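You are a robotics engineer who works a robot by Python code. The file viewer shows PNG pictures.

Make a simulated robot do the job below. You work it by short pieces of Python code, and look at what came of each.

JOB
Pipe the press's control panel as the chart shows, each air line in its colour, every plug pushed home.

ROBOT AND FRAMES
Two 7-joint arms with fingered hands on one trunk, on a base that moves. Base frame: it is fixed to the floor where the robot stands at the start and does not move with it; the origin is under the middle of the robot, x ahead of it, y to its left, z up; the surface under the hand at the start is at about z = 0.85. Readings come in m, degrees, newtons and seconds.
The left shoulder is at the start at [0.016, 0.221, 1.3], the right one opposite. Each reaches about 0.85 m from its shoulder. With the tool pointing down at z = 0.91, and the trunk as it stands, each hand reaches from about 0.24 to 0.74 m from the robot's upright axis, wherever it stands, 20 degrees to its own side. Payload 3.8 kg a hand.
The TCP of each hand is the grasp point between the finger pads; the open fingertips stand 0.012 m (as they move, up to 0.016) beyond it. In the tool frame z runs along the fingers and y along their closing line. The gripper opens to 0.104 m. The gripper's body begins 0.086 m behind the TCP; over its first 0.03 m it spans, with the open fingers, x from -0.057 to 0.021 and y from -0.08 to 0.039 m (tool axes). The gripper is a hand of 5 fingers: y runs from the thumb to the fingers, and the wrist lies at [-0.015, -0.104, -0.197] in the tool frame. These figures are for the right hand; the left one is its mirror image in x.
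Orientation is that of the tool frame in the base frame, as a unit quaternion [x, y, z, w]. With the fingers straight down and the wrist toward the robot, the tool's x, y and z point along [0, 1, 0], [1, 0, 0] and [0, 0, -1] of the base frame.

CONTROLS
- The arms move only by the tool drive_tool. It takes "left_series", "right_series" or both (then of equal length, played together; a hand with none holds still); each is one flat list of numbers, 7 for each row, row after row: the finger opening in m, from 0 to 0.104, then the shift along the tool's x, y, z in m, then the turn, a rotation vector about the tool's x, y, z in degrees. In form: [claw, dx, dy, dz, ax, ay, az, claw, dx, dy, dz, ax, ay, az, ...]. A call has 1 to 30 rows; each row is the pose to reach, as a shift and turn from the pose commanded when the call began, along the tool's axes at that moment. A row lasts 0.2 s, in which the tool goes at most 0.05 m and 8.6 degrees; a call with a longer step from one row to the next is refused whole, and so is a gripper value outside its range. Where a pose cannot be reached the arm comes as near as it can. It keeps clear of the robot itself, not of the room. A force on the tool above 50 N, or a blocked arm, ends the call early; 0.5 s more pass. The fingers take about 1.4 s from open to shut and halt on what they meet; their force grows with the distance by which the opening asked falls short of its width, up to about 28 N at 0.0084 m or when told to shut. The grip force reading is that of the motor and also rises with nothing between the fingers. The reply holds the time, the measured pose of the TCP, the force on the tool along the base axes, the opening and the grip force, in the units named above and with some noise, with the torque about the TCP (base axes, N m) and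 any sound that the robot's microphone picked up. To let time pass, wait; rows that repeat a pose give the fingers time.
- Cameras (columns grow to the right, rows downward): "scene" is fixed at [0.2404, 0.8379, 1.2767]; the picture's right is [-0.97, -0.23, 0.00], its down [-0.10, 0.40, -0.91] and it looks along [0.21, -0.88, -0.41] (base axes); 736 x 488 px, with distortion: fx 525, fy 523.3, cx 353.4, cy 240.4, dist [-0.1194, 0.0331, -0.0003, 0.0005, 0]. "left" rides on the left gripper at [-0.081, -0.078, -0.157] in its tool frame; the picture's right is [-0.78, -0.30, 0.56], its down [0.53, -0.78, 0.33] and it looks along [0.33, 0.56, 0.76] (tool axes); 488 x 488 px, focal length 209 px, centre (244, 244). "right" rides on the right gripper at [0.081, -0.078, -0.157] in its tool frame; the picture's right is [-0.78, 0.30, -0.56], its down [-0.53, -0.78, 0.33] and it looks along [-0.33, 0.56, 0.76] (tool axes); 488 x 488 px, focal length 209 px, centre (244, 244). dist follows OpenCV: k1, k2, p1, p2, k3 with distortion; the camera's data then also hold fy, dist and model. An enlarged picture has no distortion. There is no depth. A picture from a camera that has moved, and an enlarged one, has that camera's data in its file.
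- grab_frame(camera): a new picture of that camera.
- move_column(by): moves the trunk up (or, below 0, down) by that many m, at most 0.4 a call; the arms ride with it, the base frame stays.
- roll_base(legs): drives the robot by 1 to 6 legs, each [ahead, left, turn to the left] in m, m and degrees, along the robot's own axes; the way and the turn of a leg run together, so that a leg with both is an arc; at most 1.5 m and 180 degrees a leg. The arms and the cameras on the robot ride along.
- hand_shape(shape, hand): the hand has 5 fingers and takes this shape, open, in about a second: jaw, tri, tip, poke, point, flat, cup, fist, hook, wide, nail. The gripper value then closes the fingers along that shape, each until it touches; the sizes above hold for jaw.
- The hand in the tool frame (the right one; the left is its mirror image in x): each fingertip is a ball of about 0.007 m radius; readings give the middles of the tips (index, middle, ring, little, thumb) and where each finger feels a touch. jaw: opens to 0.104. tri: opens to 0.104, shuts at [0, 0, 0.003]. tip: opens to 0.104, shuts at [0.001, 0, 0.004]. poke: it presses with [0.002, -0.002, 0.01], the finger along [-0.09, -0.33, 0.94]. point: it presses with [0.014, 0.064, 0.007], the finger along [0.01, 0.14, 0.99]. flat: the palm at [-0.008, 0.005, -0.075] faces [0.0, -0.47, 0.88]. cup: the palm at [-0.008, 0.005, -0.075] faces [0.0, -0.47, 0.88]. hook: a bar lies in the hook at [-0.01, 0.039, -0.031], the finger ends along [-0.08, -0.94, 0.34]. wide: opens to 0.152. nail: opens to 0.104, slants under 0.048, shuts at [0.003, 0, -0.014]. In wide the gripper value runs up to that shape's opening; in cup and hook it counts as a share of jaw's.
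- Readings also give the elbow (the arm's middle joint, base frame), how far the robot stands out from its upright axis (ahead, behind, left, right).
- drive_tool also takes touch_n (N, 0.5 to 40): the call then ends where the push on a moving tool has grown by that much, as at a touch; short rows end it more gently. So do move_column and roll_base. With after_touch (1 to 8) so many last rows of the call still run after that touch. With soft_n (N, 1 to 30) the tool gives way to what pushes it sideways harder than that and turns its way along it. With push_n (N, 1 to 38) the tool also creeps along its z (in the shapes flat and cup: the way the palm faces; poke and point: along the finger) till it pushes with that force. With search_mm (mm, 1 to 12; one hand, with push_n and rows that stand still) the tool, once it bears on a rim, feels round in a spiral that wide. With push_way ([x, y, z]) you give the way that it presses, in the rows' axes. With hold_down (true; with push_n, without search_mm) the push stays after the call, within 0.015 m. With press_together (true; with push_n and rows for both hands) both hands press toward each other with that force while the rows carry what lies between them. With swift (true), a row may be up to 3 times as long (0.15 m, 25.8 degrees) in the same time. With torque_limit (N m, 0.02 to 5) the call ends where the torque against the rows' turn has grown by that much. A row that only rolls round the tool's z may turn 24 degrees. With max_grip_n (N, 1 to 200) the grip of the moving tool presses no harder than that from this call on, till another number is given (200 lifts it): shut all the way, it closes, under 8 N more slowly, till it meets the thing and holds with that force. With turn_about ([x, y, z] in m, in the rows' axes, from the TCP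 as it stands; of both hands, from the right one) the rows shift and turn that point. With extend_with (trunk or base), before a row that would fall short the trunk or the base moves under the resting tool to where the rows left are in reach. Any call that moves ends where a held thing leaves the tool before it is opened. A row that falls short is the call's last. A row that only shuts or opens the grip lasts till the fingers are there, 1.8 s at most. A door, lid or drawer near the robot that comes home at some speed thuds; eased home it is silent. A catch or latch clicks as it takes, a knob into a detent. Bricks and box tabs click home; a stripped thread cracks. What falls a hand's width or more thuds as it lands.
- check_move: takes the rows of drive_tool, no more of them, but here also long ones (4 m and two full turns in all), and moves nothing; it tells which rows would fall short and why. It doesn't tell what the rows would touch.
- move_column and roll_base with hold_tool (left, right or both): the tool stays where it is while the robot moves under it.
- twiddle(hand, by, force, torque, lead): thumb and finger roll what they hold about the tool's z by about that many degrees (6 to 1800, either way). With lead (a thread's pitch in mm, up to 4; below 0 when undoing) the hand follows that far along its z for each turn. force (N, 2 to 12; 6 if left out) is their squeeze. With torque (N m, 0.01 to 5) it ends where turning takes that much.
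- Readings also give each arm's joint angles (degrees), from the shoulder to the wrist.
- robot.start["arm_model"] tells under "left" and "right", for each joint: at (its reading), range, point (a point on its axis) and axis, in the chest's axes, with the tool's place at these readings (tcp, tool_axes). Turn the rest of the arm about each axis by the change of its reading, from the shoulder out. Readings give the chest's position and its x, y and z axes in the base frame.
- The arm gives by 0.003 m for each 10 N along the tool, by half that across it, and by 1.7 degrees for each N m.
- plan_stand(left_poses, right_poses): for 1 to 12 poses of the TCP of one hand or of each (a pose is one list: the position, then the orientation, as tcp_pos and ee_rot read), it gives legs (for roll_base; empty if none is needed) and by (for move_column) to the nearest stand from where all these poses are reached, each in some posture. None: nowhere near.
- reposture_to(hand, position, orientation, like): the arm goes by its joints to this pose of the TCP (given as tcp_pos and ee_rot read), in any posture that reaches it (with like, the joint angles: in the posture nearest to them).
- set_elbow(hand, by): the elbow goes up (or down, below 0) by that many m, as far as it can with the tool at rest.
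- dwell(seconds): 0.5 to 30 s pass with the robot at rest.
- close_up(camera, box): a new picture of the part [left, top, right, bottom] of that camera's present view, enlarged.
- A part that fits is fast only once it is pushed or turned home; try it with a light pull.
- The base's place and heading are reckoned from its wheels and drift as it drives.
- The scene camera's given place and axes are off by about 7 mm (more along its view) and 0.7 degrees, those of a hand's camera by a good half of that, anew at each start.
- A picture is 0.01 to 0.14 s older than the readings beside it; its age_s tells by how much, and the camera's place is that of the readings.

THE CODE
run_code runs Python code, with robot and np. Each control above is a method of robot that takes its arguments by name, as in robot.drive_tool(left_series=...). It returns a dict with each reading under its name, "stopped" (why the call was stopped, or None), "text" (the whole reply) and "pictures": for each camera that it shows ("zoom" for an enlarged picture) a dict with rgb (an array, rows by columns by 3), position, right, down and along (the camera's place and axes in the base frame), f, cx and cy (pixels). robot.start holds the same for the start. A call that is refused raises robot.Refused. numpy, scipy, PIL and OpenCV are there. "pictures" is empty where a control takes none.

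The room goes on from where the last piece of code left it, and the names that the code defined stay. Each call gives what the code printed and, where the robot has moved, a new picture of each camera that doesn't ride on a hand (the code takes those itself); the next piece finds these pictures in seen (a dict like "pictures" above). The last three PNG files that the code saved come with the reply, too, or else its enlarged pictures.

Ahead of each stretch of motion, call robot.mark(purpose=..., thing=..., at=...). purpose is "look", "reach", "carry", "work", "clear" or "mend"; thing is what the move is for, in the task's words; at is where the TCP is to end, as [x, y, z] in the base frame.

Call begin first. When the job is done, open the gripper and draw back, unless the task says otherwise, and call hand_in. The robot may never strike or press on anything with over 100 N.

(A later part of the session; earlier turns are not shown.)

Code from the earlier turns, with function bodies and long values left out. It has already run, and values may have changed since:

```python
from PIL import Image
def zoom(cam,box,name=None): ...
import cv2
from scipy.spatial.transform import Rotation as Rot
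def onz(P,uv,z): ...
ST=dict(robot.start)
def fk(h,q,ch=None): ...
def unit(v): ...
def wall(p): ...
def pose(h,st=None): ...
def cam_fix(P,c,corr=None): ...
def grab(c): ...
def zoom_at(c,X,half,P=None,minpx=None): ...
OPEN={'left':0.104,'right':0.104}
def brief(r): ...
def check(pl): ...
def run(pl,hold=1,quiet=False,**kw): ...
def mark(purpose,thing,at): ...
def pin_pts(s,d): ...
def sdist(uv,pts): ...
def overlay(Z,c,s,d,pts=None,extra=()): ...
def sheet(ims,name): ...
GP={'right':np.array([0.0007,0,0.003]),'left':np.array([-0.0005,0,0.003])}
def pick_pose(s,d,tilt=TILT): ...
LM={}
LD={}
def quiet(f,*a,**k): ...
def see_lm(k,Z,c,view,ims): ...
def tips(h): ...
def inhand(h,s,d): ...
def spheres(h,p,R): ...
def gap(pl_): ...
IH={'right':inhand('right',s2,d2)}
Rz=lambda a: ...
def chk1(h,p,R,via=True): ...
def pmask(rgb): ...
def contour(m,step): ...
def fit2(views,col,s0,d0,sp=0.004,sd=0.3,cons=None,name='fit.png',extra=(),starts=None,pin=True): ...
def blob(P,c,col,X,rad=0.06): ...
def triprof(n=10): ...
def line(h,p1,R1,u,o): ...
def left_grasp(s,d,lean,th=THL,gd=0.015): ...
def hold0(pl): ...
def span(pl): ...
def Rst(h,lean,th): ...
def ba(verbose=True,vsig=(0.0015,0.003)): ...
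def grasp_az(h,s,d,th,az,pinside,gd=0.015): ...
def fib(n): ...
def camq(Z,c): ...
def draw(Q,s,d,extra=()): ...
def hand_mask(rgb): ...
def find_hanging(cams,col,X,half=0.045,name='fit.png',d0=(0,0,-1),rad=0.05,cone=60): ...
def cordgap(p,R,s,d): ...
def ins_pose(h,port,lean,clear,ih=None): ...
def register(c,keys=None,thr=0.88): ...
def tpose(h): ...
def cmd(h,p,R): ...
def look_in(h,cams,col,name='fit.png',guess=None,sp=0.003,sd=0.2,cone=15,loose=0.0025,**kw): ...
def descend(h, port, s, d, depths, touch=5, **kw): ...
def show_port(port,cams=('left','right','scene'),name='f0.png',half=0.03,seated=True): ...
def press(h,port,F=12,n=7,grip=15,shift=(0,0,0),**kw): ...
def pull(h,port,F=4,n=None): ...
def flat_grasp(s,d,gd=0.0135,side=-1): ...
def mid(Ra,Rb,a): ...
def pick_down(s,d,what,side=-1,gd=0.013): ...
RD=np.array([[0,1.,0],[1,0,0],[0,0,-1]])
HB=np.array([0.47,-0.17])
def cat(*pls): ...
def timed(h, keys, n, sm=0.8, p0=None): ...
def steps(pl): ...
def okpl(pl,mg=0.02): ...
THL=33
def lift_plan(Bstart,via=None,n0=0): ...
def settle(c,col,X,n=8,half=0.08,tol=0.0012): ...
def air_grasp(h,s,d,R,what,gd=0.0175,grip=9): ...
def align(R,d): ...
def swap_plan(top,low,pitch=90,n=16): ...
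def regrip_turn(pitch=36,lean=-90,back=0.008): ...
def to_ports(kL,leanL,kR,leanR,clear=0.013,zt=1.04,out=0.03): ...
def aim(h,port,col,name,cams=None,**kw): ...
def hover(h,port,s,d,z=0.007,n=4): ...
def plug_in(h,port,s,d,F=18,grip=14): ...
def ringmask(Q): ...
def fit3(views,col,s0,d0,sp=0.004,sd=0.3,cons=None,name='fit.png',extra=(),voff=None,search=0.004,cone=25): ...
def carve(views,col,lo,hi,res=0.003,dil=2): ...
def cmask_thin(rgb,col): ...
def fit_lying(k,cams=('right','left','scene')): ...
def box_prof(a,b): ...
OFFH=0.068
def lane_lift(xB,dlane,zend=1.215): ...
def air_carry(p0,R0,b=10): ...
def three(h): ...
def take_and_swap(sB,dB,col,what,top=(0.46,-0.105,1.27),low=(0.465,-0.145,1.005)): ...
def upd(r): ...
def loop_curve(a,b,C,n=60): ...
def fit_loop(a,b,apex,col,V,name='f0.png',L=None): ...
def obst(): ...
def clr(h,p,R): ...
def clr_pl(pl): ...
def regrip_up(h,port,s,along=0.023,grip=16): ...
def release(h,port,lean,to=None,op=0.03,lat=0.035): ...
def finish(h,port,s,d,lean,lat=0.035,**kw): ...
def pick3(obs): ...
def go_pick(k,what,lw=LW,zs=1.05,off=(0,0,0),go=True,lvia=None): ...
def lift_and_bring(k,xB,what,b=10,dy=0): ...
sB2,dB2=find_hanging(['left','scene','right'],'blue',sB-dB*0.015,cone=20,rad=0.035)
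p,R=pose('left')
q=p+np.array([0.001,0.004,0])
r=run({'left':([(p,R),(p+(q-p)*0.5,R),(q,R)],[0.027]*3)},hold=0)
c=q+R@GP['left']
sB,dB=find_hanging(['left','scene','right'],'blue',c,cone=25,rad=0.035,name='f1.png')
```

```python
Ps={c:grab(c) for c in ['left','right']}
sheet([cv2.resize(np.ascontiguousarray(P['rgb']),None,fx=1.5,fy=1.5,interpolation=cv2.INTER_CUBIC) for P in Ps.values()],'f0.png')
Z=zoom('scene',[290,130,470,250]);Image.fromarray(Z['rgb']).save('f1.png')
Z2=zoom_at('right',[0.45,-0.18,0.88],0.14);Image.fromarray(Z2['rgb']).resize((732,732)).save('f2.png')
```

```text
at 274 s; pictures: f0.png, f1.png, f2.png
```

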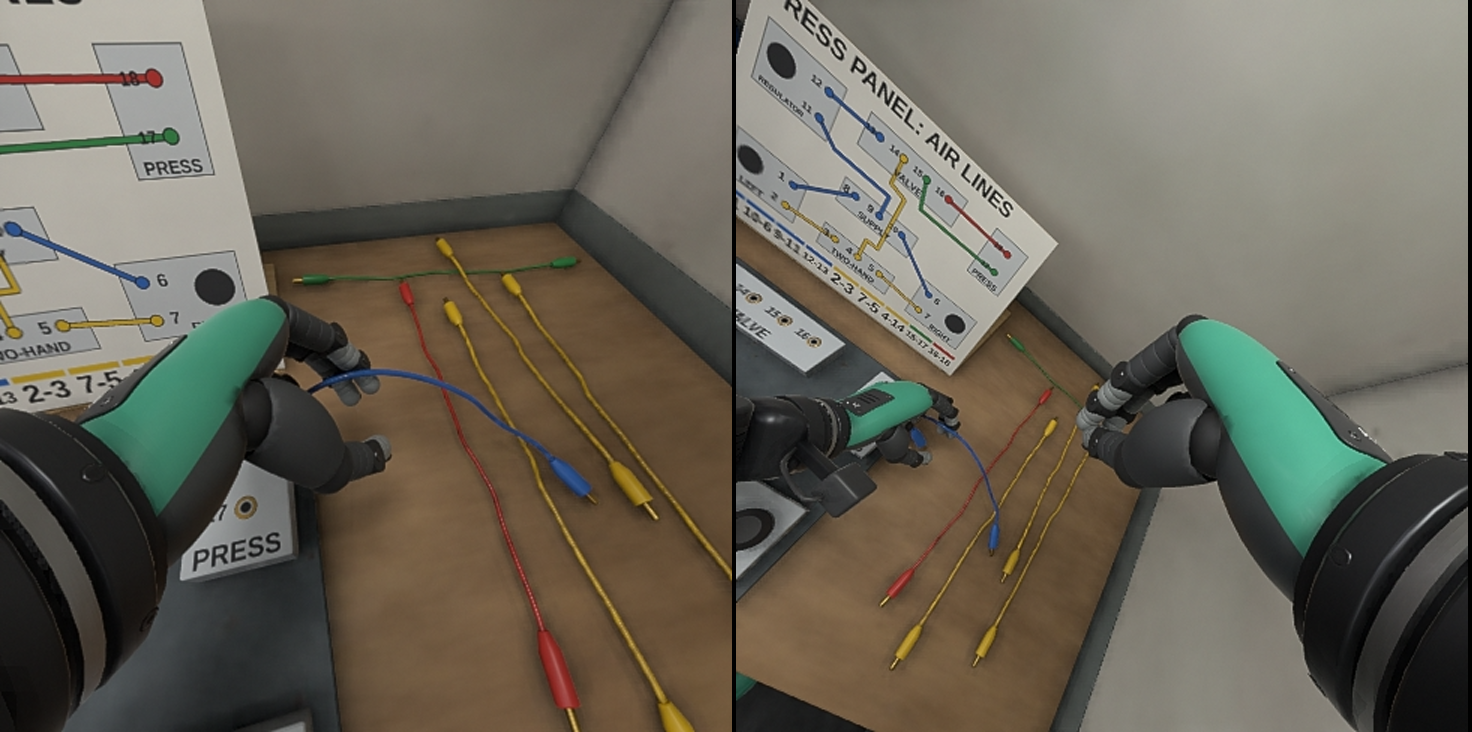

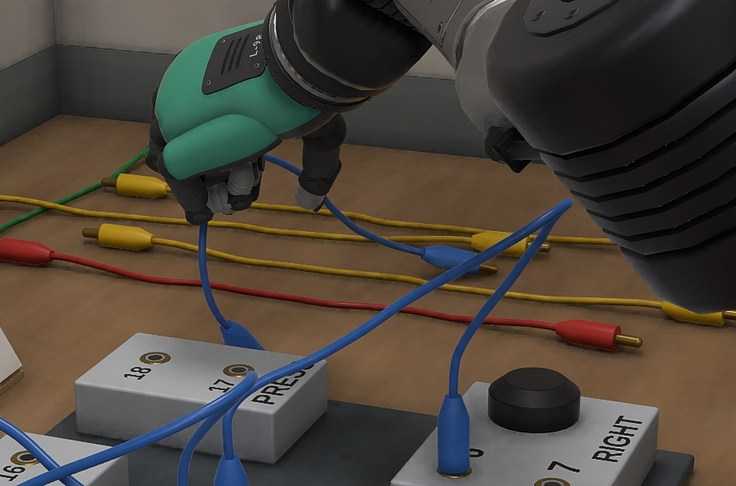

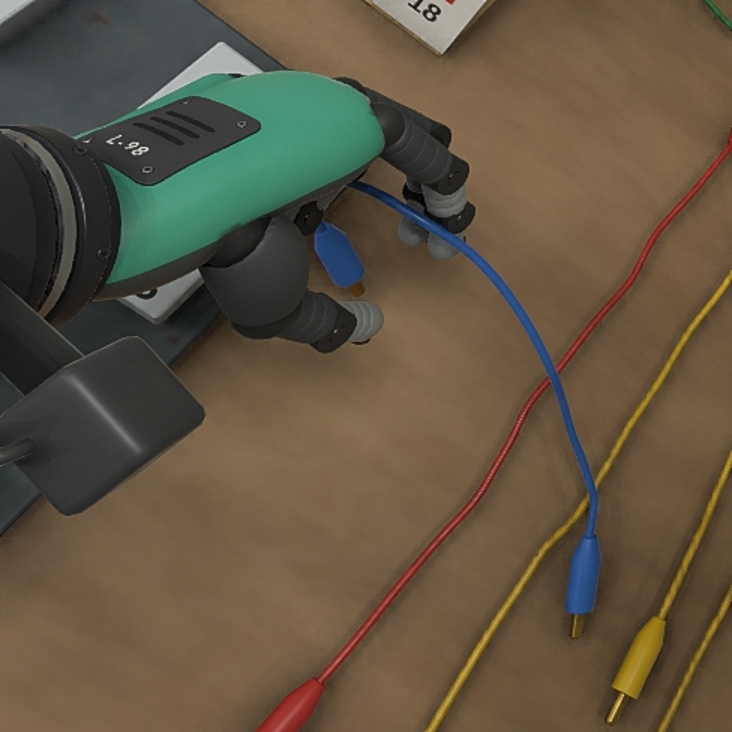

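```python
Q=cam_fix(Z2,'right');k=488/732
A_s=onz(Q,(580*k,612*k),0.856);A_b=onz(Q,(592*k,537*k),0.856);print('A',A_s,unit(A_s-A_b))
B_s=onz(Q,(350*k,281*k),0.856);B_b=onz(Q,(320*k,225*k),0.86);print('B',B_s,unit(B_s-B_b))
LM['B4a']=A_s;LD['B4a']=unit(A_s-A_b)
V=[(zoom_at(c,A_s-LD['B4a']*0.01,0.045),c) for c in('left','right','scene')]
s,d=fit3(V,'blue',A_s,LD['B4a'],sp=0.005,sd=0.2,cone=20,search=0.009,voff={'right':0.002,'left':0,'scene':0.003},cons=lambda s,d:[d[2]/0.1,(s[2]-0.8562)/0.001])
LM['B4a']=s;LD['B4a']=d
pg,Rg=flat_grasp(s,d,0.0145);print(pg,Rg.round(2))
for t in([0.009,0.023,0.004],[-0.009,0.023,0.004],[0,-0.024,0.003]): print((pg+Rg@t).round(4))
print('Y2n',onz(Q,(622*k,695*k),0.856),onz(Q,(660*k,618*k),0.856),'Y1 cord',[onz(Q,(u*k,v*k),0.852).round(3) for u,v in[(600,480),(545,548),(490,635)]])
```

```text
A [ 0.392  -0.3296  0.856 ] [-0.9483 -0.3174  0.    ]
B [ 0.4832 -0.1542  0.856 ] [-0.5263 -0.8402 -0.1305]
plug [ 0.3938 -0.3286  0.8547] [-0.865 -0.405 -0.296] [('lb', 63), ('lp', 24), ('rb', 77), ('rp', 27), ('sb', 42), ('sp', 12)] offs [-0.   0.  -0.   0.4 -0.  -0.8]
[ 0.4069 -0.3225  0.8592] [[ 0.91  0.42 -0.  ]
 [ 0.42 -0.91 -0.  ]
 [-0.    0.   -1.  ]]
[ 0.4248 -0.3395  0.8552]
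[ 0.4085 -0.3471  0.8552]
[ 0.3967 -0.3007  0.8562]
Y2n [ 0.3666 -0.3668  0.856 ] [ 0.4019 -0.37    0.856 ] Y1 cord [array([ 0.448, -0.311,  0.852]), array([ 0.412, -0.301,  0.852]), array([ 0.371, -0.295,  0.852])]
at 274 s; pictures: fit.png
```

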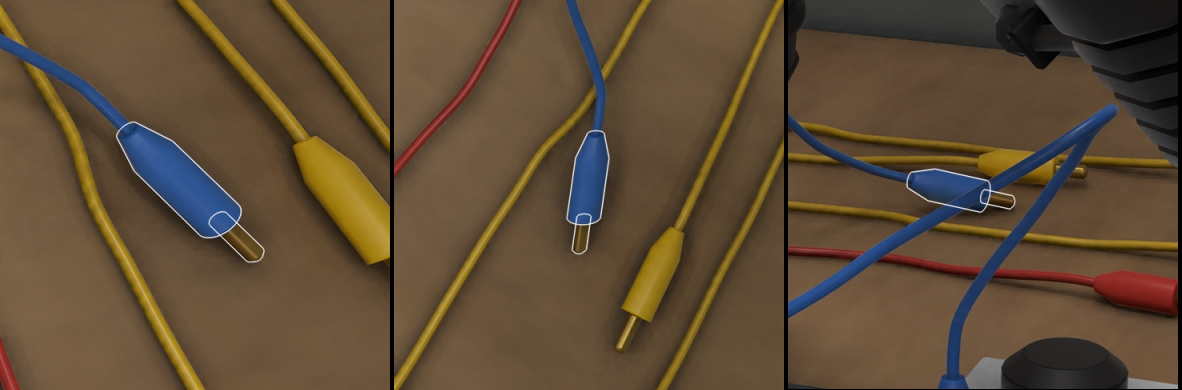

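```python
l0,r0=pose('left'),pose('right');pg,Rg=flat_grasp(LM['B4a'],LD['B4a'],0.0145);pre=pg+[0,0,0.034];RL=Rst('left',85,THL);n=17
L_=timed('left',[(3,l0[0]+[0.003,0,0.002],l0[1],0.07),(4,l0[0]+[0.004,0,0.006],l0[1],0.08),(8,l0[0]+[0.004,0.025,0.065],l0[1],0.08),(13,np.array([0.475,-0.04,1.02]),RL,0.038),(n,np.array([0.475,-0.035,1.02]),RL,0.038)],n)
R_=timed('right',[(2,r0[0]+[0,-0.008,-0.008],r0[1],0.01),(8,np.array([0.425,-0.32,1.12]),mid(r0[1],Rg,0.55),0.028),(14,pre+[0,0,0.035],Rg,0.028),(n,pre,Rg,0.028)],n)
pl={'left':L_,'right':R_};print(np.round(L_[1],3))
if okpl(pl):
    mark('mend','blue air line 12-13 (fallen)',pre);r=run(pl,hold=1)
    V=[(zoom_at(c,LM['B4a']-LD['B4a']*0.01,0.05),c) for c in('right','left','scene')]
    s,d=fit3(V,'blue',LM['B4a'],LD['B4a'],sp=0.008,sd=0.3,cone=25,search=0.012,voff={'right':0,'left':0.003,'scene':0.003},cons=lambda s,d:[d[2]/0.15,(s[2]-0.8558)/0.001],extra=tips('right'))
    Ps={c:grab(c) for c in ['left','right']}
    sheet([cv2.resize(np.ascontiguousarray(P['rgb']),None,fx=1.5,fy=1.5,interpolation=cv2.INTER_CUBIC) for P in Ps.values()],'f0.png')
```

```text
[0.041 0.056 0.07  0.08  0.08  0.08  0.08  0.08  0.072 0.063 0.055 0.046 0.038 0.038 0.038 0.038 0.038]
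gap (0.075, 8, 8, 8) steps {'left': (np.float64(0.02), np.float64(0.8)), 'right': (np.float64(0.032), np.float64(6.0))}
17 rows: every row is in reach
t 278.3 stopped: None
  left [0.4758, -0.0344, 1.0214] F [-0.3, 0.3, -1.1] T [-0.02, -0.04, -0.02] open 0.0386 0.1 q [66.6, 21.2, -83.4, 98.8, 34.2, -53.3, 93.2] elb [0.2734, 0.4056, 1.1852]
  right [0.4077, -0.3236, 0.8917] F [0.1, -0.1, -1.1] T [0.04, 0.0, 0.0] open 0.0268 0.1 q [-63.0, 124.0, 17.4, 108.5, 47.5, -59.1, 137.0] elb [0.1816, -0.3541, 1.3505]
  extra {"left joints allow a turn about the tool's z of": [140.0, -130.0], "right joints allow a turn about the tool's z of": [40.0, -130.0]}
plug [ 0.3862 -0.3285  0.8557] [-0.967  0.254  0.023] [('rb', 45), ('rp', 0), ('lb', 34), ('lp', 32), ('sb', 13), ('sp', 0)] offs [ 0.   0.   0.1 -2.4 -2.9 -2.3]
at 278 s; pictures: scene, fit.png, f0.png
```

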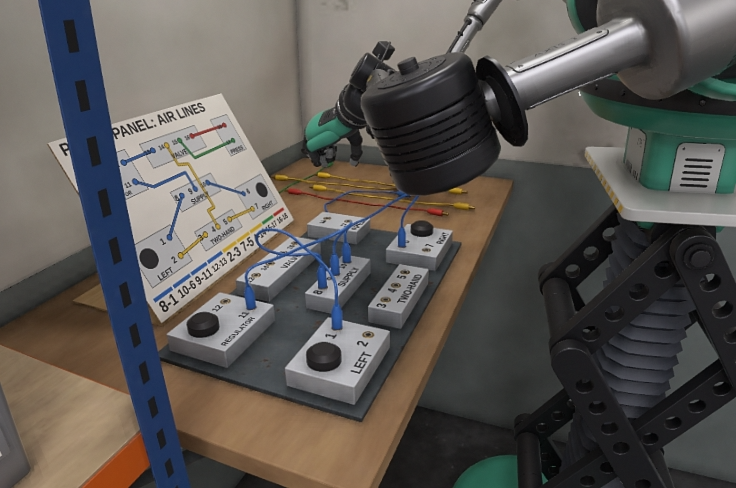

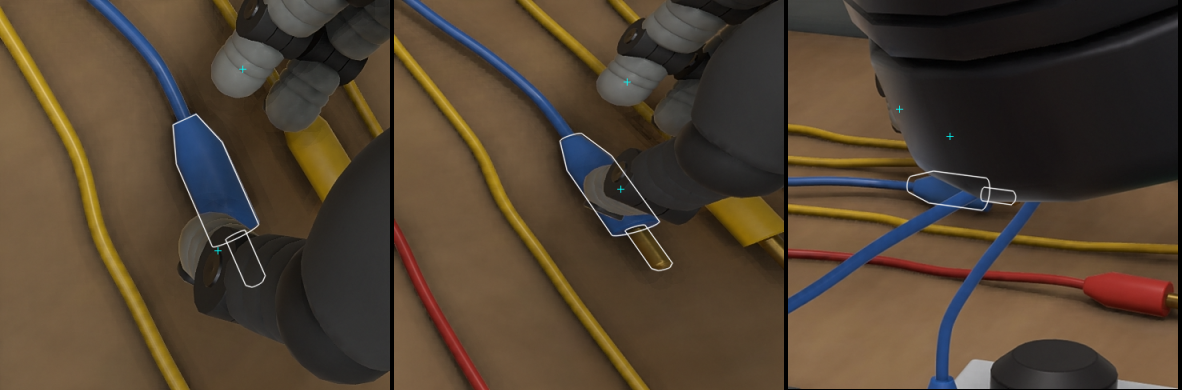

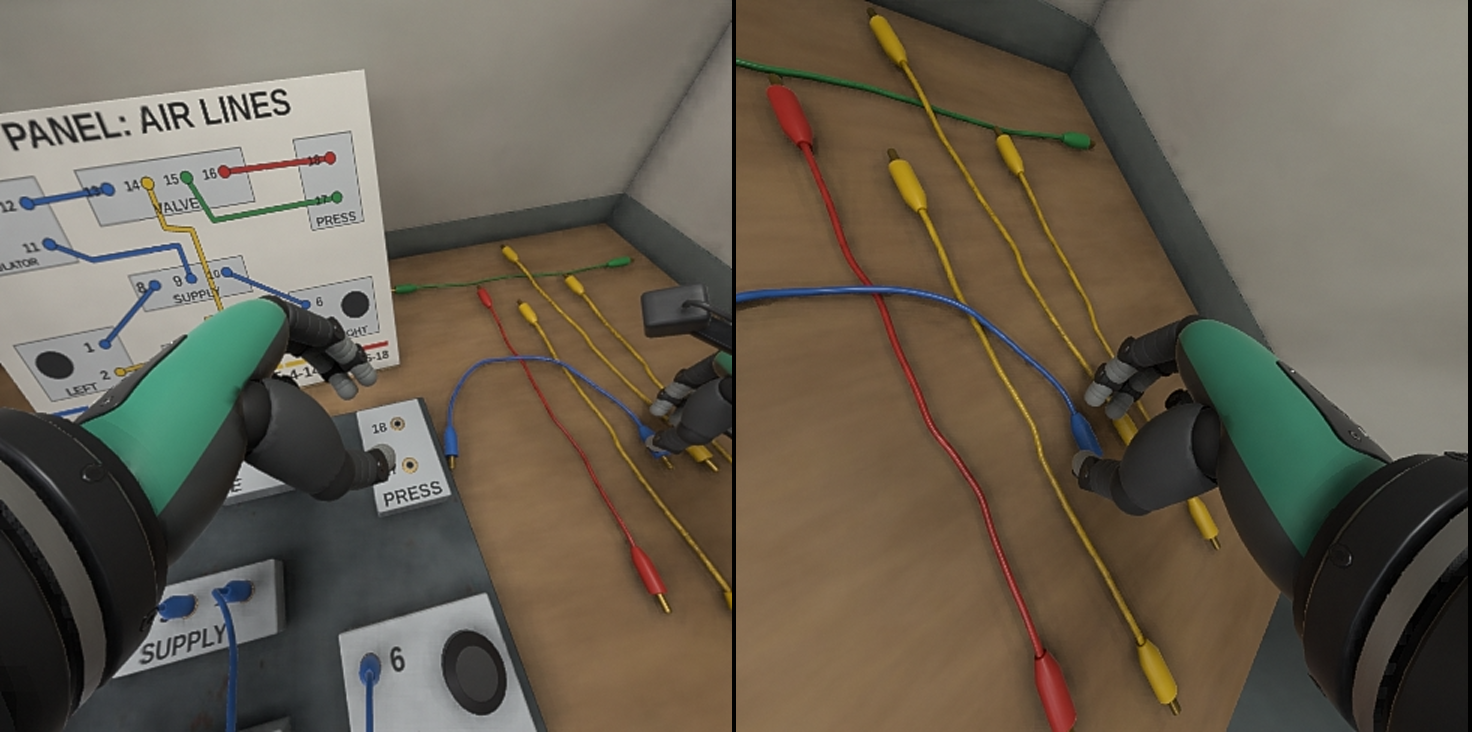

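```python
LM['B4a']=s;LD['B4a']=unit([d[0],d[1],0]);s,d=fit_lying('B4a',cams=('right','left'))
Q=cam_fix(Ps['left'],'left');Bs=onz(Q,(451/1.5,455/1.5),0.856);Bb=onz(Q,(451/1.5,425/1.5),0.856);print('B',Bs,unit(Bs-Bb),'cord',[onz(Q,(u/1.5,v/1.5),0.853).round(3) for u,v in[(460,380),(500,359),(550,358),(600,385)]])
pg,Rg=flat_grasp(s,d,0.0145);p0,R0=pose('right')
pl={'right':timed('right',[(5,np.r_[pg[:2],0.882],Rg,0.025),(6,np.r_[pg[:2],0.874],Rg,0.025),(8,np.r_[pg[:2],0.8645],Rg,0.024)],8)}; print(okpl(pl)); print(RD,HB,OFFH)
```

```text
plug [ 0.3859 -0.3285  0.8556] [-0.971  0.24   0.003] [('rb', 43), ('rp', 0), ('lb', 36), ('lp', 35)] offs [-0.   0.  -0.  -2.6]
B [ 0.4745 -0.1273  0.856 ] [-0.8589  0.5122  0.    ] cord [array([ 0.555, -0.189,  0.853]), array([ 0.562, -0.254,  0.853]), array([ 0.538, -0.314,  0.853]), array([ 0.481, -0.341,  0.853])]
gap (0.14, 7, 10, 0) steps {'right': (np.float64(0.005), np.float64(7.8))}
8 rows: right hand would fall short: row 6, 7, 8 (row 6: joint 1, 2 at its end (1 is at the shoulder); short by 0.004 m and 1.0 degrees; another posture of the arm reaches the last pose; with extend_with the robot looks for a place from which the rows are in reach)
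False
[[ 0.  1.  0.]
 [ 1.  0.  0.]
 [ 0.  0. -1.]] [ 0.47 -0.17] 0.068
at 278 s; pictures: scene, fit.png
```

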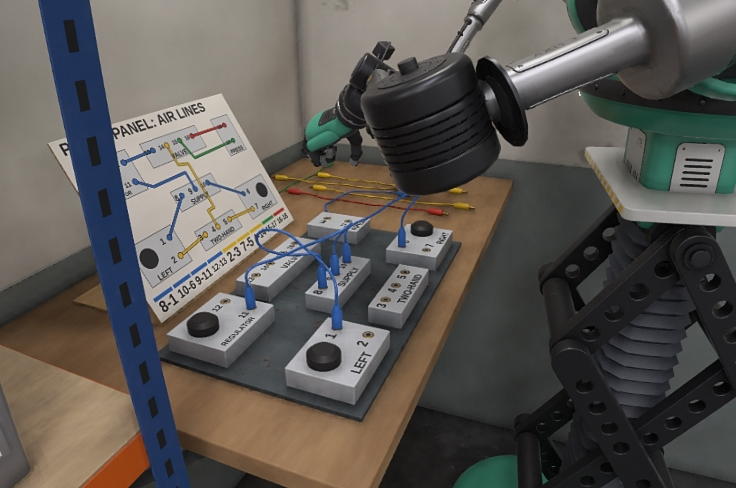

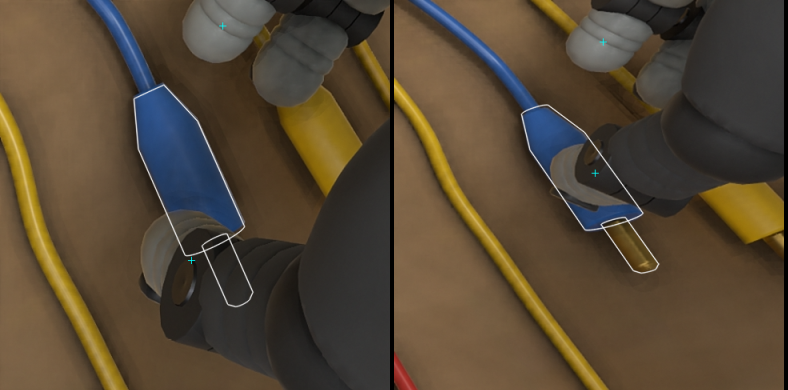

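```python
for dy in(5,8,12,15):
    Rq=Rz(dy)@Rg if Rz(90)[0,1]<-0.9 else None
    pl={'right':timed('right',[(4,np.r_[pg[:2],0.882],Rq,0.025),(5,np.r_[pg[:2],0.874],Rq,0.025),(7,np.r_[pg[:2],0.860],Rq,0.024)],7)};print(dy,check(pl))
print([(j['range']) for j in robot.start['arm_model']['right']['joints']] if 'joints' in robot.start['arm_model']['right'] else robot.start['arm_model']['right'])
```

```text
7 rows: right hand would fall short: row 6, 7 (row 6: joint 1, 2 at its end (1 is at the shoulder); short by 0.009 m and 0.0 degrees; another posture of the arm reaches the last pose; with extend_with the robot looks for a place from which the rows are in reach)
5 False
7 rows: right hand would fall short: row 6, 7 (row 6: joint 1, 2 at its end (1 is at the shoulder); short by 0.007 m and 0.0 degrees; another posture of the arm reaches the last pose; with extend_with the robot looks for a place from which the rows are in reach)
8 False
7 rows: right hand would fall short: row 6, 7 (row 6: joint 1, 2 at its end (1 is at the shoulder); short by 0.003 m and 0.0 degrees; another posture of the arm reaches the last pose; with extend_with the robot looks for a place from which the rows are in reach)
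12 False
7 rows: right hand would fall short: row 7 (row 7: joint 1, 2 at its end (1 is at the shoulder); short by 0.008 m and 0.0 degrees; another posture of the arm reaches the last pose; with extend_with the robot looks for a place from which the rows are in reach)
15 False
{'at': [-15.87, 38.86, 46.63, 136.34, 58.08, -97.58, 3.65], 'range': [[-66.0, 170.0], [-23.0, 147.0], [-147.0, 147.0], [2.0, 144.0], [-164.0, 164.0], [-115.0, 115.0], [-172.0, 172.0]], 'point': [[0.0398, -0.152, 0.0003], [0.0398, -0.221, 0.0003], [0.0212, -0.2759, -0.0653], [0.0009, -0.421, -0.211], [0.0864, -0.4393, -0.1459], [0.2416, -0.4252, 0.0136], [0.2756, -0.4252, -0.0296]], 'axis': [[0.0, -1.0, 0.0001], [-0.9619, 0.0, 0.2734], [-0.2129, -0.6275, -0.749], [-0.5815, -0.5346, 0.6132], [0.6961, 0.0632, 0.7152], [0.05, -0.998, 0.0395], [0.6182, -0.0001, -0.786]], 'slides': [False, False, False, False, False, False, False], 'tcp': [0.3501, -0.4102, -0.1814], 'tool_axes': [[0.0001, 1.0, -0.0001], [0.9998, -0.0001, 0.0207], [0.0207, -0.0001, -0.9998]]}
at 278 s; pictures: scene
```

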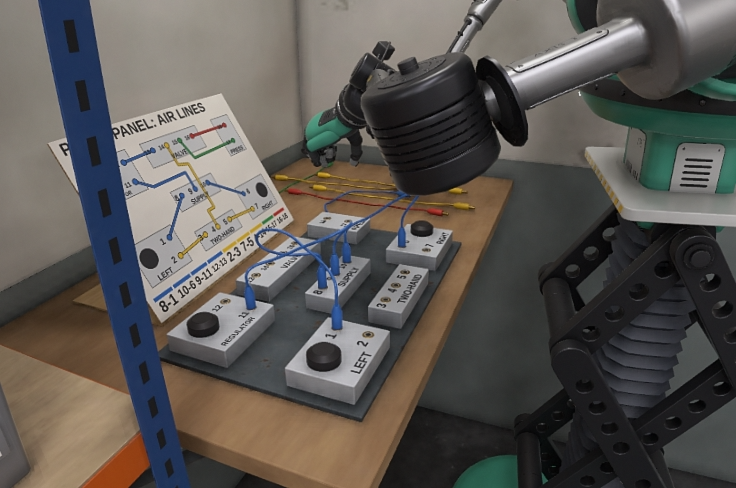

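```python
def selfmotion(h,dirn,n=60,q=None):
    q=np.array(q if q is not None else ST[h+'_joint angles'],float);p0,R0,_=fk(h,q);out=[];prev=None
    def f(q):
        p,R,_=fk(h,q);return np.r_[p-p0,Rot.from_matrix(R@R0.T).as_rotvec()*0.3]
    for i in range(n):
        J=np.stack([(f(q+e*0.01)-f(q))/0.01 for e in np.eye(7)],1);nv=np.linalg.svd(J)[2][-1]
        if prev is None: nv=nv*np.sign((fk(h,q+nv)[2][3][2]-fk(h,q)[2][3][2])*dirn)
        elif nv@prev<0: nv=-nv
        prev=nv;q=q+nv*4
        for _ in range(3):
            J=np.stack([(f(q+e*0.01)-f(q))/0.01 for e in np.eye(7)],1);q=q-np.linalg.pinv(J)@f(q)
        out.append((q.copy(),fk(h,q)[2][3]))
    return out
for q,e in selfmotion('right',-1,40)[::3]: print(q.round(0),e.round(3),round(wall(e),3))
```

```text
[-64. 122.  20. 108.  47. -60. 135.] [ 0.177 -0.356  1.342] 0.181
[-69. 117.  27. 108.  44. -64. 131.] [ 0.161 -0.368  1.324] 0.166
[-75. 113.  36. 108.  42. -67. 128.] [ 0.148 -0.376  1.308] 0.156
[-81. 110.  44. 108.  40. -69. 125.] [ 0.138 -0.381  1.294] 0.15
[-89. 108.  53. 108.  39. -71. 123.] [ 0.129 -0.384  1.282] 0.145
[-96. 106.  62. 108.  37. -73. 121.] [ 0.122 -0.386  1.272] 0.142
[-104.  105.   71.  108.   36.  -74.  119.] [ 0.116 -0.388  1.263] 0.14
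[-112.  105.   79.  108.   35.  -75.  118.] [ 0.11  -0.388  1.255] 0.138
[-120.  105.   88.  108.   34.  -76.  116.] [ 0.105 -0.389  1.247] 0.137
[-127.  105.   97.  108.   33.  -77.  115.] [ 0.1   -0.388  1.239] 0.137
[-135.  105.  106.  108.   32.  -78.  113.] [ 0.095 -0.388  1.23 ] 0.136
[-143.  106.  115.  108.   30.  -79.  111.] [ 0.089 -0.387  1.221] 0.136
[-151.  107.  123.  108.   29.  -80.  109.] [ 0.084 -0.385  1.211] 0.137
[-158.  109.  132.  108.   27.  -81.  107.] [ 0.077 -0.383  1.199] 0.139
at 278 s; pictures: none, as the robot has not moved
```

```python
for dy in(0,5,10):
  for ro in(4,7):
    Rq=Rz(dy)@Rg@Rot.from_rotvec([np.radians(ro),0,0]).as_matrix();w=Rq@[-0.015,-0.104,-0.197]
    pl={'right':timed('right',[(5,np.r_[pg[:2],0.882],Rq,0.025),(6,np.r_[pg[:2],0.874],Rq,0.025),(8,np.r_[pg[:2],0.857],Rq,0.024)],8)};print(dy,ro,w.round(3),check(pl))
```

```text
8 rows: right hand would fall short: row 7, 8 (row 7: joint 1, 2 at its end (1 is at the shoulder); short by 0.005 m and 0.0 degrees; another posture of the arm reaches the last pose; with extend_with the robot looks for a place from which the rows are in reach)
0 4 [0.007 0.091 0.204] False
8 rows: right hand would fall short: row 8 (row 8: joint 1, 2 at its end (1 is at the shoulder); short by 0.006 m and 0.0 degrees; another posture of the arm reaches the last pose; with extend_with the robot looks for a place from which the rows are in reach)
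0 7 [0.004 0.081 0.208] False
8 rows: right hand would fall short: row 8 (row 8: joint 1, 2 at its end (1 is at the shoulder); short by 0.009 m and 0.0 degrees; another posture of the arm reaches the last pose; with extend_with the robot looks for a place from which the rows are in reach)
5 4 [-0.001  0.091  0.204] False
8 rows: right hand would fall short: row 8 (row 8: joint 1, 2 at its end (1 is at the shoulder); short by 0.003 m and 0.0 degrees; another posture of the arm reaches the last pose; with extend_with the robot looks for a place from which the rows are in reach)
5 7 [-0.003  0.081  0.208] False
8 rows: right hand would fall short: row 8 (row 8: joint 1, 2 at its end (1 is at the shoulder); short by 0.006 m and 0.0 degrees; another posture of the arm reaches the last pose; with extend_with the robot looks for a place from which the rows are in reach)
10 4 [-0.009  0.091  0.204] False
8 rows: every row is in reach
10 7 [-0.01   0.08   0.208] True
at 278 s; pictures: scene
```

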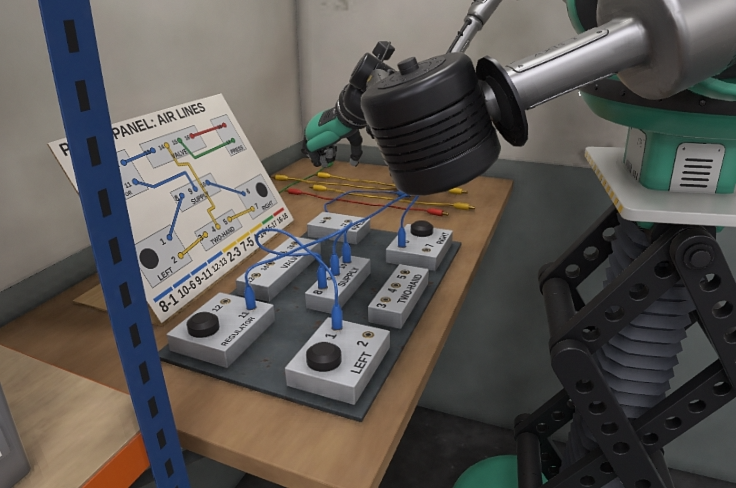

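```python
mark('mend','blue air line 12-13 (fallen): lower the trunk to reach it',pose('right')[0])
r=upd(robot.move_column(by=-0.05,hold_tool='both'));brief(r);print(r['chest position'],r['chest axes'])
s,d=fit_lying('B4a',cams=('right','left'));pg,Rg=flat_grasp(s,d,0.0145)
pl={'right':timed('right',[(5,np.r_[pg[:2],0.882],Rg,0.025),(6,np.r_[pg[:2],0.874],Rg,0.025),(8,np.r_[pg[:2],0.857],Rg,0.024)],8)};print(okpl(pl))
```

```text
t 279.8 stopped: None
  left [0.4757, -0.0345, 1.0218] F [1.1, -0.5, -0.9] T [-0.02, -0.02, -0.01] open 0.0386 0.2 q [72.3, 22.0, -80.9, 103.3, 38.9, -58.6, 93.2] elb [0.2864, 0.4089, 1.1577]
  right [0.4077, -0.3241, 0.8921] F [-1.2, 0.6, 0.3] T [0.0, -0.04, 0.0] open 0.0268 0.0 q [-47.8, 118.9, 12.2, 115.5, 50.0, -63.7, 131.0] elb [0.1569, -0.3688, 1.3202]
[-0.0162, 0.1069, 1.253] [[0.9989, 0.0006, -0.0478], [-0.0006, 1.0, 0.0], [0.0478, 0.0, 0.9989]]
plug [ 0.3847 -0.3289  0.8556] [-0.97   0.243  0.003] [('rb', 43), ('rp', 0), ('lb', 39), ('lp', 35)] offs [ 0.   0.  -1.7 -3.1]
gap (0.139, 7, 10, 0) steps {'right': (np.float64(0.008), np.float64(7.8))}
8 rows: every row is in reach
True
at 280 s; pictures: scene, fit.png
```

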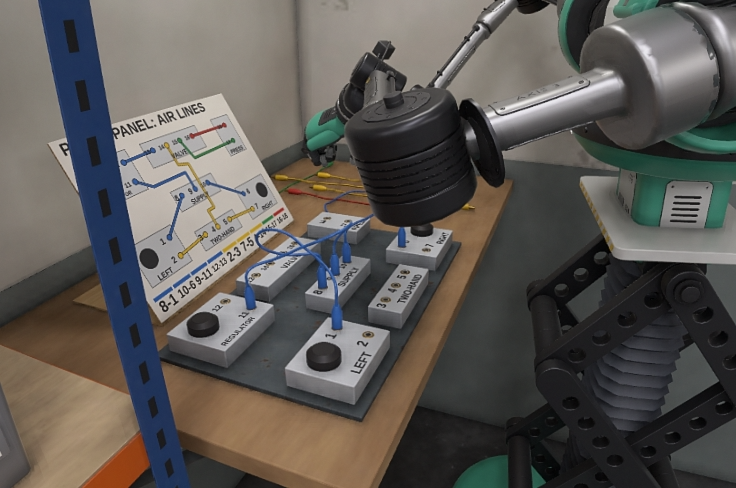

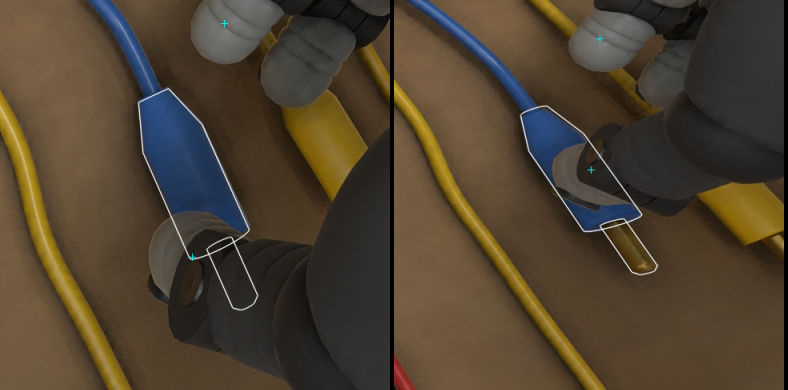

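```python
def pick_down(s,d,what,side=-1,gd=0.0145,op=0.028,n=5,grip=9):
    pg,Rg=flat_grasp(s,d,gd,side);p0,R0=pose('right');zt=0.8645
    u=triprof(n);ps=[(np.r_[(p0+(pg-p0)*min(1,(i+1)/(n/2)))[:2],p0[2]+(zt-p0[2])*a],mid(R0,Rg,min(1,(i+1)/(n/2)))) for i,a in enumerate(u)]
    mark('reach',what,pg);r=run({'right':(ps,list(np.linspace(OPEN['right'],op,n)))},hold=0,touch_n=5,quiet=True);print(r['stopped'],r['right_tcp_pos'],r['right_force'])
    p,R=pose('right')
    r=run({'right':([(p,R)]*6,[op,op,op,0,0,0])},hold=0,push_n=3,max_grip_n=grip)
    p,R=pose('right');IH['right']=(R.T@(s-p),R.T@d);return r
pl={'right':timed('right',[(5,np.r_[pg[:2],0.884],Rg,0.026),(6,np.r_[pg[:2],0.883],Rg,0.026)],6,sm=0.5)}
if okpl(pl):
    mark('mend','blue air line 12-13 (fallen)',pl['right'][0][-1][0]);run(pl,hold=0,quiet=True)
    s,d=fit_lying('B4a',cams=('right','left'));inhand('right',s,d)
```

```text
gap (0.145, 4, 10, 0) steps {'right': (np.float64(0.003), np.float64(7.8))}
6 rows: every row is in reach
plug [ 0.3836 -0.3296  0.8562] [-0.969  0.246  0.004] [('rb', 35), ('rp', 21), ('lb', 30), ('lp', 28)] offs [ 0.   0.  -3.4 -4. ]
in hand right [-0.0153  0.002   0.0266] [-1.    -0.006 -0.004] angle -90.2
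at 282 s; pictures: scene, fit.png
```

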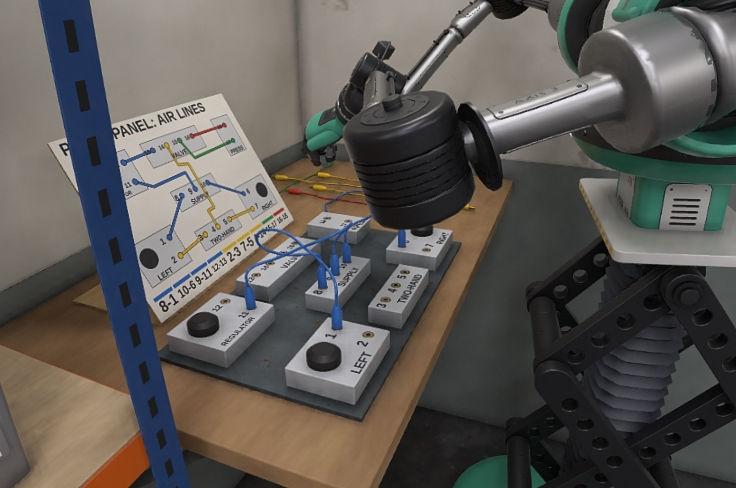

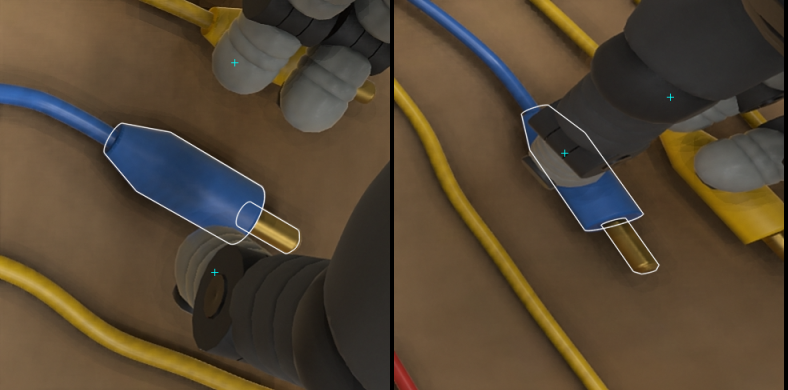

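```python
def both(pl):
    n=len(next(iter(pl.values()))[0]);out=dict(pl)
    for o in('left','right'):
        if o not in out: out[o]=([pose(o)]*n,[OPEN[o]]*n)
    return out
def air_around(h,s,d,R,what,gd=0.0175,op=0.03):
    pg=s-d*gd-R@(GP[h]+[0,-0.001,0]);p0,R0=pose(h);n=int(np.clip(np.ceil(np.linalg.norm(pg-p0)/0.009),3,8))
    e=unit(R[:,2]-d*(R[:,2]@d));off=p0-pg;along=off@e;rest=off-along*e;u=triprof(n)
    ps=[(pg+along*e*(1-a)+rest*max(0,1-a*1.7),mid(R0,R,min(1,a*1.7))) for a in u]
    mark('reach',what,pg);return run(both({h:(ps,list(np.linspace(OPEN[h],op,n+1)[1:]))}),hold=0,quiet=True)
def air_close(h,s,d,what,gd=0.0175,grip=9):
    p0,R=pose(h);pg=s-d*gd-R@(GP[h]+[0,-0.001,0]);print('correct mm',((pg-p0)*1e3).round(1));n=1 if np.linalg.norm(pg-p0)<0.004 else 2
    ps=[(p0+(pg-p0)*(i+1)/n,R) for i in range(n)]+[(pg,R)]*3
    mark('reach',what,pg);r=run(both({h:(ps,[OPEN[h]-0.003]*n+[0,0,0])}),hold=0,max_grip_n=grip)
    p,R=pose(h);IH[h]=(R.T@(s-p),R.T@d);return r
def left_take(col,what,X0=(0.468,-0.162,0.945)):
    X=settle('left',col,X0,tol=0.002)
    if X is None: return False
    sB,dB=find_hanging(['left','scene','right'],col,X,cone=30,rad=0.035,name='f0.png')
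    if dB[2]>-0.85 or np.linalg.norm(sB-dB*0.015-X)>0.03: print('odd fit');return False
    r=air_around('left',sB,dB,align(Rst('left',85,THL),dB),what+', hanging plug')
    if r['stopped']: return False
    V=[(zoom_at(c,sB-dB*0.008,0.035),c) for c in('left','scene')]
    s2,d2=fit3(V,col,sB,dB,sp=0.004,sd=0.08,name='f1.png',voff={'left':0,'scene':0.0025},search=0.003,cone=6)
    if np.linalg.norm(s2-sB)>0.009: print('moved');return False
    air_close('left',s2,d2,what+', hanging plug');return three('left')
def do_swap(col,what,top=(0.46,-0.105,1.27),low=(0.465,-0.145,1.005)):
    pl=swap_plan(top,np.array(low));print(span(pl))
    if not okpl(pl): return None
    mark('carry',what+' (hang it from the left hand)',pl['right'][0][-1][0]);r=run(pl,hold=0,quiet=True)
    print('after swap',r['stopped'],r.get('left_touch'),r['left_opening'],r.get('right_touch'))
    if r['stopped'] or not three('left'): brief(r);return None
    c=regrip_turn(back=0.004);X=settle('right',col,c,half=0.05)
    sA,dA=find_hanging(['right','scene','left'],col,c,cone=35,rad=0.035,name='f2.png');inhand('right',sA-dA*0.0175,dA);return sA,dA
def regrip_turn(pitch=36,lean=-90,back=0.008):
    p,R=pose('right');c=p+R@GP['right'];Rn=Rst('right',lean,pitch);l=np.array([np.cos(np.radians(lean)),np.sin(np.radians(lean)),0])
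    u=np.r_[0,0,np.clip(np.cumsum([0.05,0.1,0.135,0.14,0.14,0.14,0.135,0.1,0.06]),0,1)];ps=[]
    for a in u: Ra=mid(R,Rn,a);ps.append((c+l*back*a-Ra@GP['right'],Ra))
    pl=both({'right':(ps,[0.034]*len(ps))})
    if okpl(pl): mark('reach','hanging plug (steep grip)',ps[-1][0]);run(pl,hold=1);return c
def lift_custom():
    r0,l0=pose('right'),pose('left');H=np.array([0.468,-0.228]);Z=lambda p,z:np.r_[p[:2],z];RL=Rst('left',85,THL);pre=np.array([0.47,-0.098,0.96]);n=24
    R_=timed('right',[(1,r0[0]+[0,0,0.008],r0[1],0),(4,r0[0]+[0.02,0.005,0.09],mid(r0[1],RD,0.1),0),(11,np.array([0.46,-0.28,1.13]),mid(r0[1],RD,0.6),0),(17,Z(H,1.19),RD,0),(20,Z(H,1.225),RD,0),(23,Z(H,1.27),RD,0),(24,Z(H,1.272),RD,0)],n)
    L_=timed('left',[(18,l0[0],l0[1],0.038),(23,pre,RL,0.038),(n,pre,RL,0.038)],n)
    return {'right':(R_[0],[0.0]*n),'left':L_}
what='blue air line 12-13';res=None
r=pick_down(s,d,what,op=0.026,n=4)
if three('right'):
    pl=lift_custom()
    if okpl(pl):
        mark('carry',what,pl['right'][0][-1][0]);r=run(pl,hold=0)
        if three('right') and not r['stopped']:
            if left_take('blue',what): res=do_swap('blue',what)
```

```text
None [0.3969, -0.3332, 0.8653] [0.6, 1.4, 1.7]
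t 285.7 stopped: None
  left [0.4758, -0.0346, 1.0215] F [-0.6, -0.1, -0.2] T [0.0, -0.01, 0.05] open 0.0386 0.1 q [72.7, 22.0, -80.7, 103.5, 39.3, -59.0, 93.1] elb [0.2882, 0.4106, 1.1578]
  right [0.3971, -0.3342, 0.8646] F [-0.3, -0.3, 1.3] T [0.03, -0.04, 0.02] open 0.0078 9.2 q [-62.8, 128.6, 23.5, 100.8, 76.6, -73.5, 153.4] elb [0.2125, -0.3355, 1.3022]
  extra {'left_mean force': [-0.01, 0.0, 0.05], 'right_mean force': [0.06, 0.56, 2.25], 'right_touch': [[0.009, 0.0052, 0.0058], [-0.009, 0.0056, 0.0059], None, None, [0.0004, -0.0084, 0.005]], "right joints allow a turn about the tool's z of": [40.0, -200.0]}
gap (0.124, 5, 8, 0) steps {'right': (np.float64(0.028), np.float64(7.5)), 'left': (np.float64(0.018), np.float64(0.1))}
24 rows: every row is in reach
t 291.0 stopped: None
  left [0.4687, -0.0988, 0.9593] F [-0.5, -0.3, 0.4] T [-0.02, 0.03, -0.02] open 0.0386 0.1 q [67.5, 9.7, -85.1, 90.7, 30.6, -55.3, 96.8] elb [0.2865, 0.3487, 1.1257]
  right [0.4701, -0.2293, 1.27] F [0.5, -0.6, -0.5] T [-0.01, 0.02, 0.03] open 0.0077 9.4 q [-7.1, 115.5, 32.9, 105.1, 103.0, -69.8, 29.6] elb [0.0747, -0.3726, 1.3804]
  extra {'right_touch': [[0.0088, 0.0052, 0.0054], [-0.0091, 0.0057, 0.006], None, None, [-0.0003, -0.0072, 0.0051]], "left joints allow a turn about the tool's z of": [130.0, -90.0], "right joints allow a turn about the tool's z of": [100.0, -120.0]}
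settle [[463.0, -156.0, 940.0], [462.0, -157.0, 940.0]]
plug [ 0.4584 -0.1551  0.9316] [-0.072 -0.027 -0.997] [('lb', 28), ('lp', 4), ('sb', 38), ('sp', 19), ('rb', 15)] offs [ 0.  -0.  -0.1  0.5 -1.7 -1.5]
plug [ 0.4591 -0.1564  0.9309] [-0.075 -0.027 -0.997] [('lb', 21), ('sb', 45), ('sp', 21)] offs [-0.  -0.   1.   0.1]
correct mm [ 1.1 -3.4 -1. ]
t 295.5 stopped: None
  left [0.463, -0.1546, 0.9517] F [-0.4, -0.2, -0.4] T [-0.03, 0.01, 0.0] open 0.0085 7.6 q [67.1, -0.6, -84.8, 79.0, 34.0, -53.3, 96.3] elb [0.2883, 0.2954, 1.1234]
  right [0.4699, -0.2294, 1.2699] F [0.1, 0.9, -0.7] T [0.0, -0.01, 0.02] open 0.0068 9.0 q [-7.1, 115.5, 32.9, 105.1, 103.0, -69.8, 29.7] elb [0.0747, -0.3726, 1.3804]
  extra {'left_mean force': [0.24, 0.09, 0.19], 'left_touch': [[-0.0053, 0.0051, 0.002], [0.0058, 0.0049, 0.0051], None, None, [0.0, -0.0069, 0.0027]], 'right_mean force': [-0.3, -0.07, -0.35], 'right_touch': [[0.009, 0.0049, 0.006], [-0.0072, 0.0058, 0.0062], None, None, [0.0002, -0.0066, 0.0048]], "left joints allow a turn about the tool's z of": [110.0, -60.0], "right joints allow a turn about the tool's z of": [100.0, -120.0]}
[0.306 0.306 0.206]
gap (0.129, 1, 8, 10) steps {'right': (np.float64(0.024), np.float64(7.6)), 'left': (np.float64(0.031), np.float64(1.9))}
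16 rows: every row is in reach
after swap None [[-0.0052, 0.005, 0.0009], [0.0058, 0.0058, 0.0046], None, None, [0.0005, -0.0056, 0.0028]] 0.0084 [[0.0088, 0.0061, 0.0062], [-0.0085, 0.0063, 0.0053], None, None, [-0.0003, -0.0069, 0.005]]
gap (0.088, 10, 10, 8) steps {'right': (np.float64(0.001), np.float64(7.5)), 'left': (np.float64(0.0), np.float64(0.0))}
11 rows: every row is in reach
t 302.8 stopped: None
  left [0.459, -0.106, 1.2675] F [-0.6, -0.1, 0.1] T [0.03, 0.01, 0.0] open 0.0084 9.3 q [100.0, -1.8, -65.1, 81.4, 61.1, -85.6, 83.3] elb [0.3095, 0.2909, 1.302]
  right [0.4653, -0.151, 1.0089] F [0.2, -0.4, 0.7] T [-0.02, -0.02, 0.02] open 0.0337 0.1 q [2.2, 76.6, -7.8, 115.2, 88.0, -39.7, 32.4] elb [0.0506, -0.3984, 1.1778]
  extra {'left_touch': [[-0.0053, 0.0057, 0.0011], [0.0072, 0.0067, 0.0031], None, None, [0.0008, -0.0058, 0.0019]], "left joints allow a turn about the tool's z of": [120.0, -50.0], "right joints allow a turn about the tool's z of": [150.0, -180.0]}
settle [[464.0, -148.0, 1003.0], [464.0, -148.0, 1003.0]]
plug [ 0.4646 -0.1457  0.9849] [-0.119  0.187 -0.975] [('rb', 29), ('sb', 81), ('sp', 13), ('lb', 26)] offs [-0.  -0.   0.3  0.   0.9 -0.3]
in hand right [-0.0025  0.0013  0.0068] [-0.425 -0.122  0.897] angle -25.4
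at 303 s; pictures: scene, f0.png, f1.png, f2.png
```

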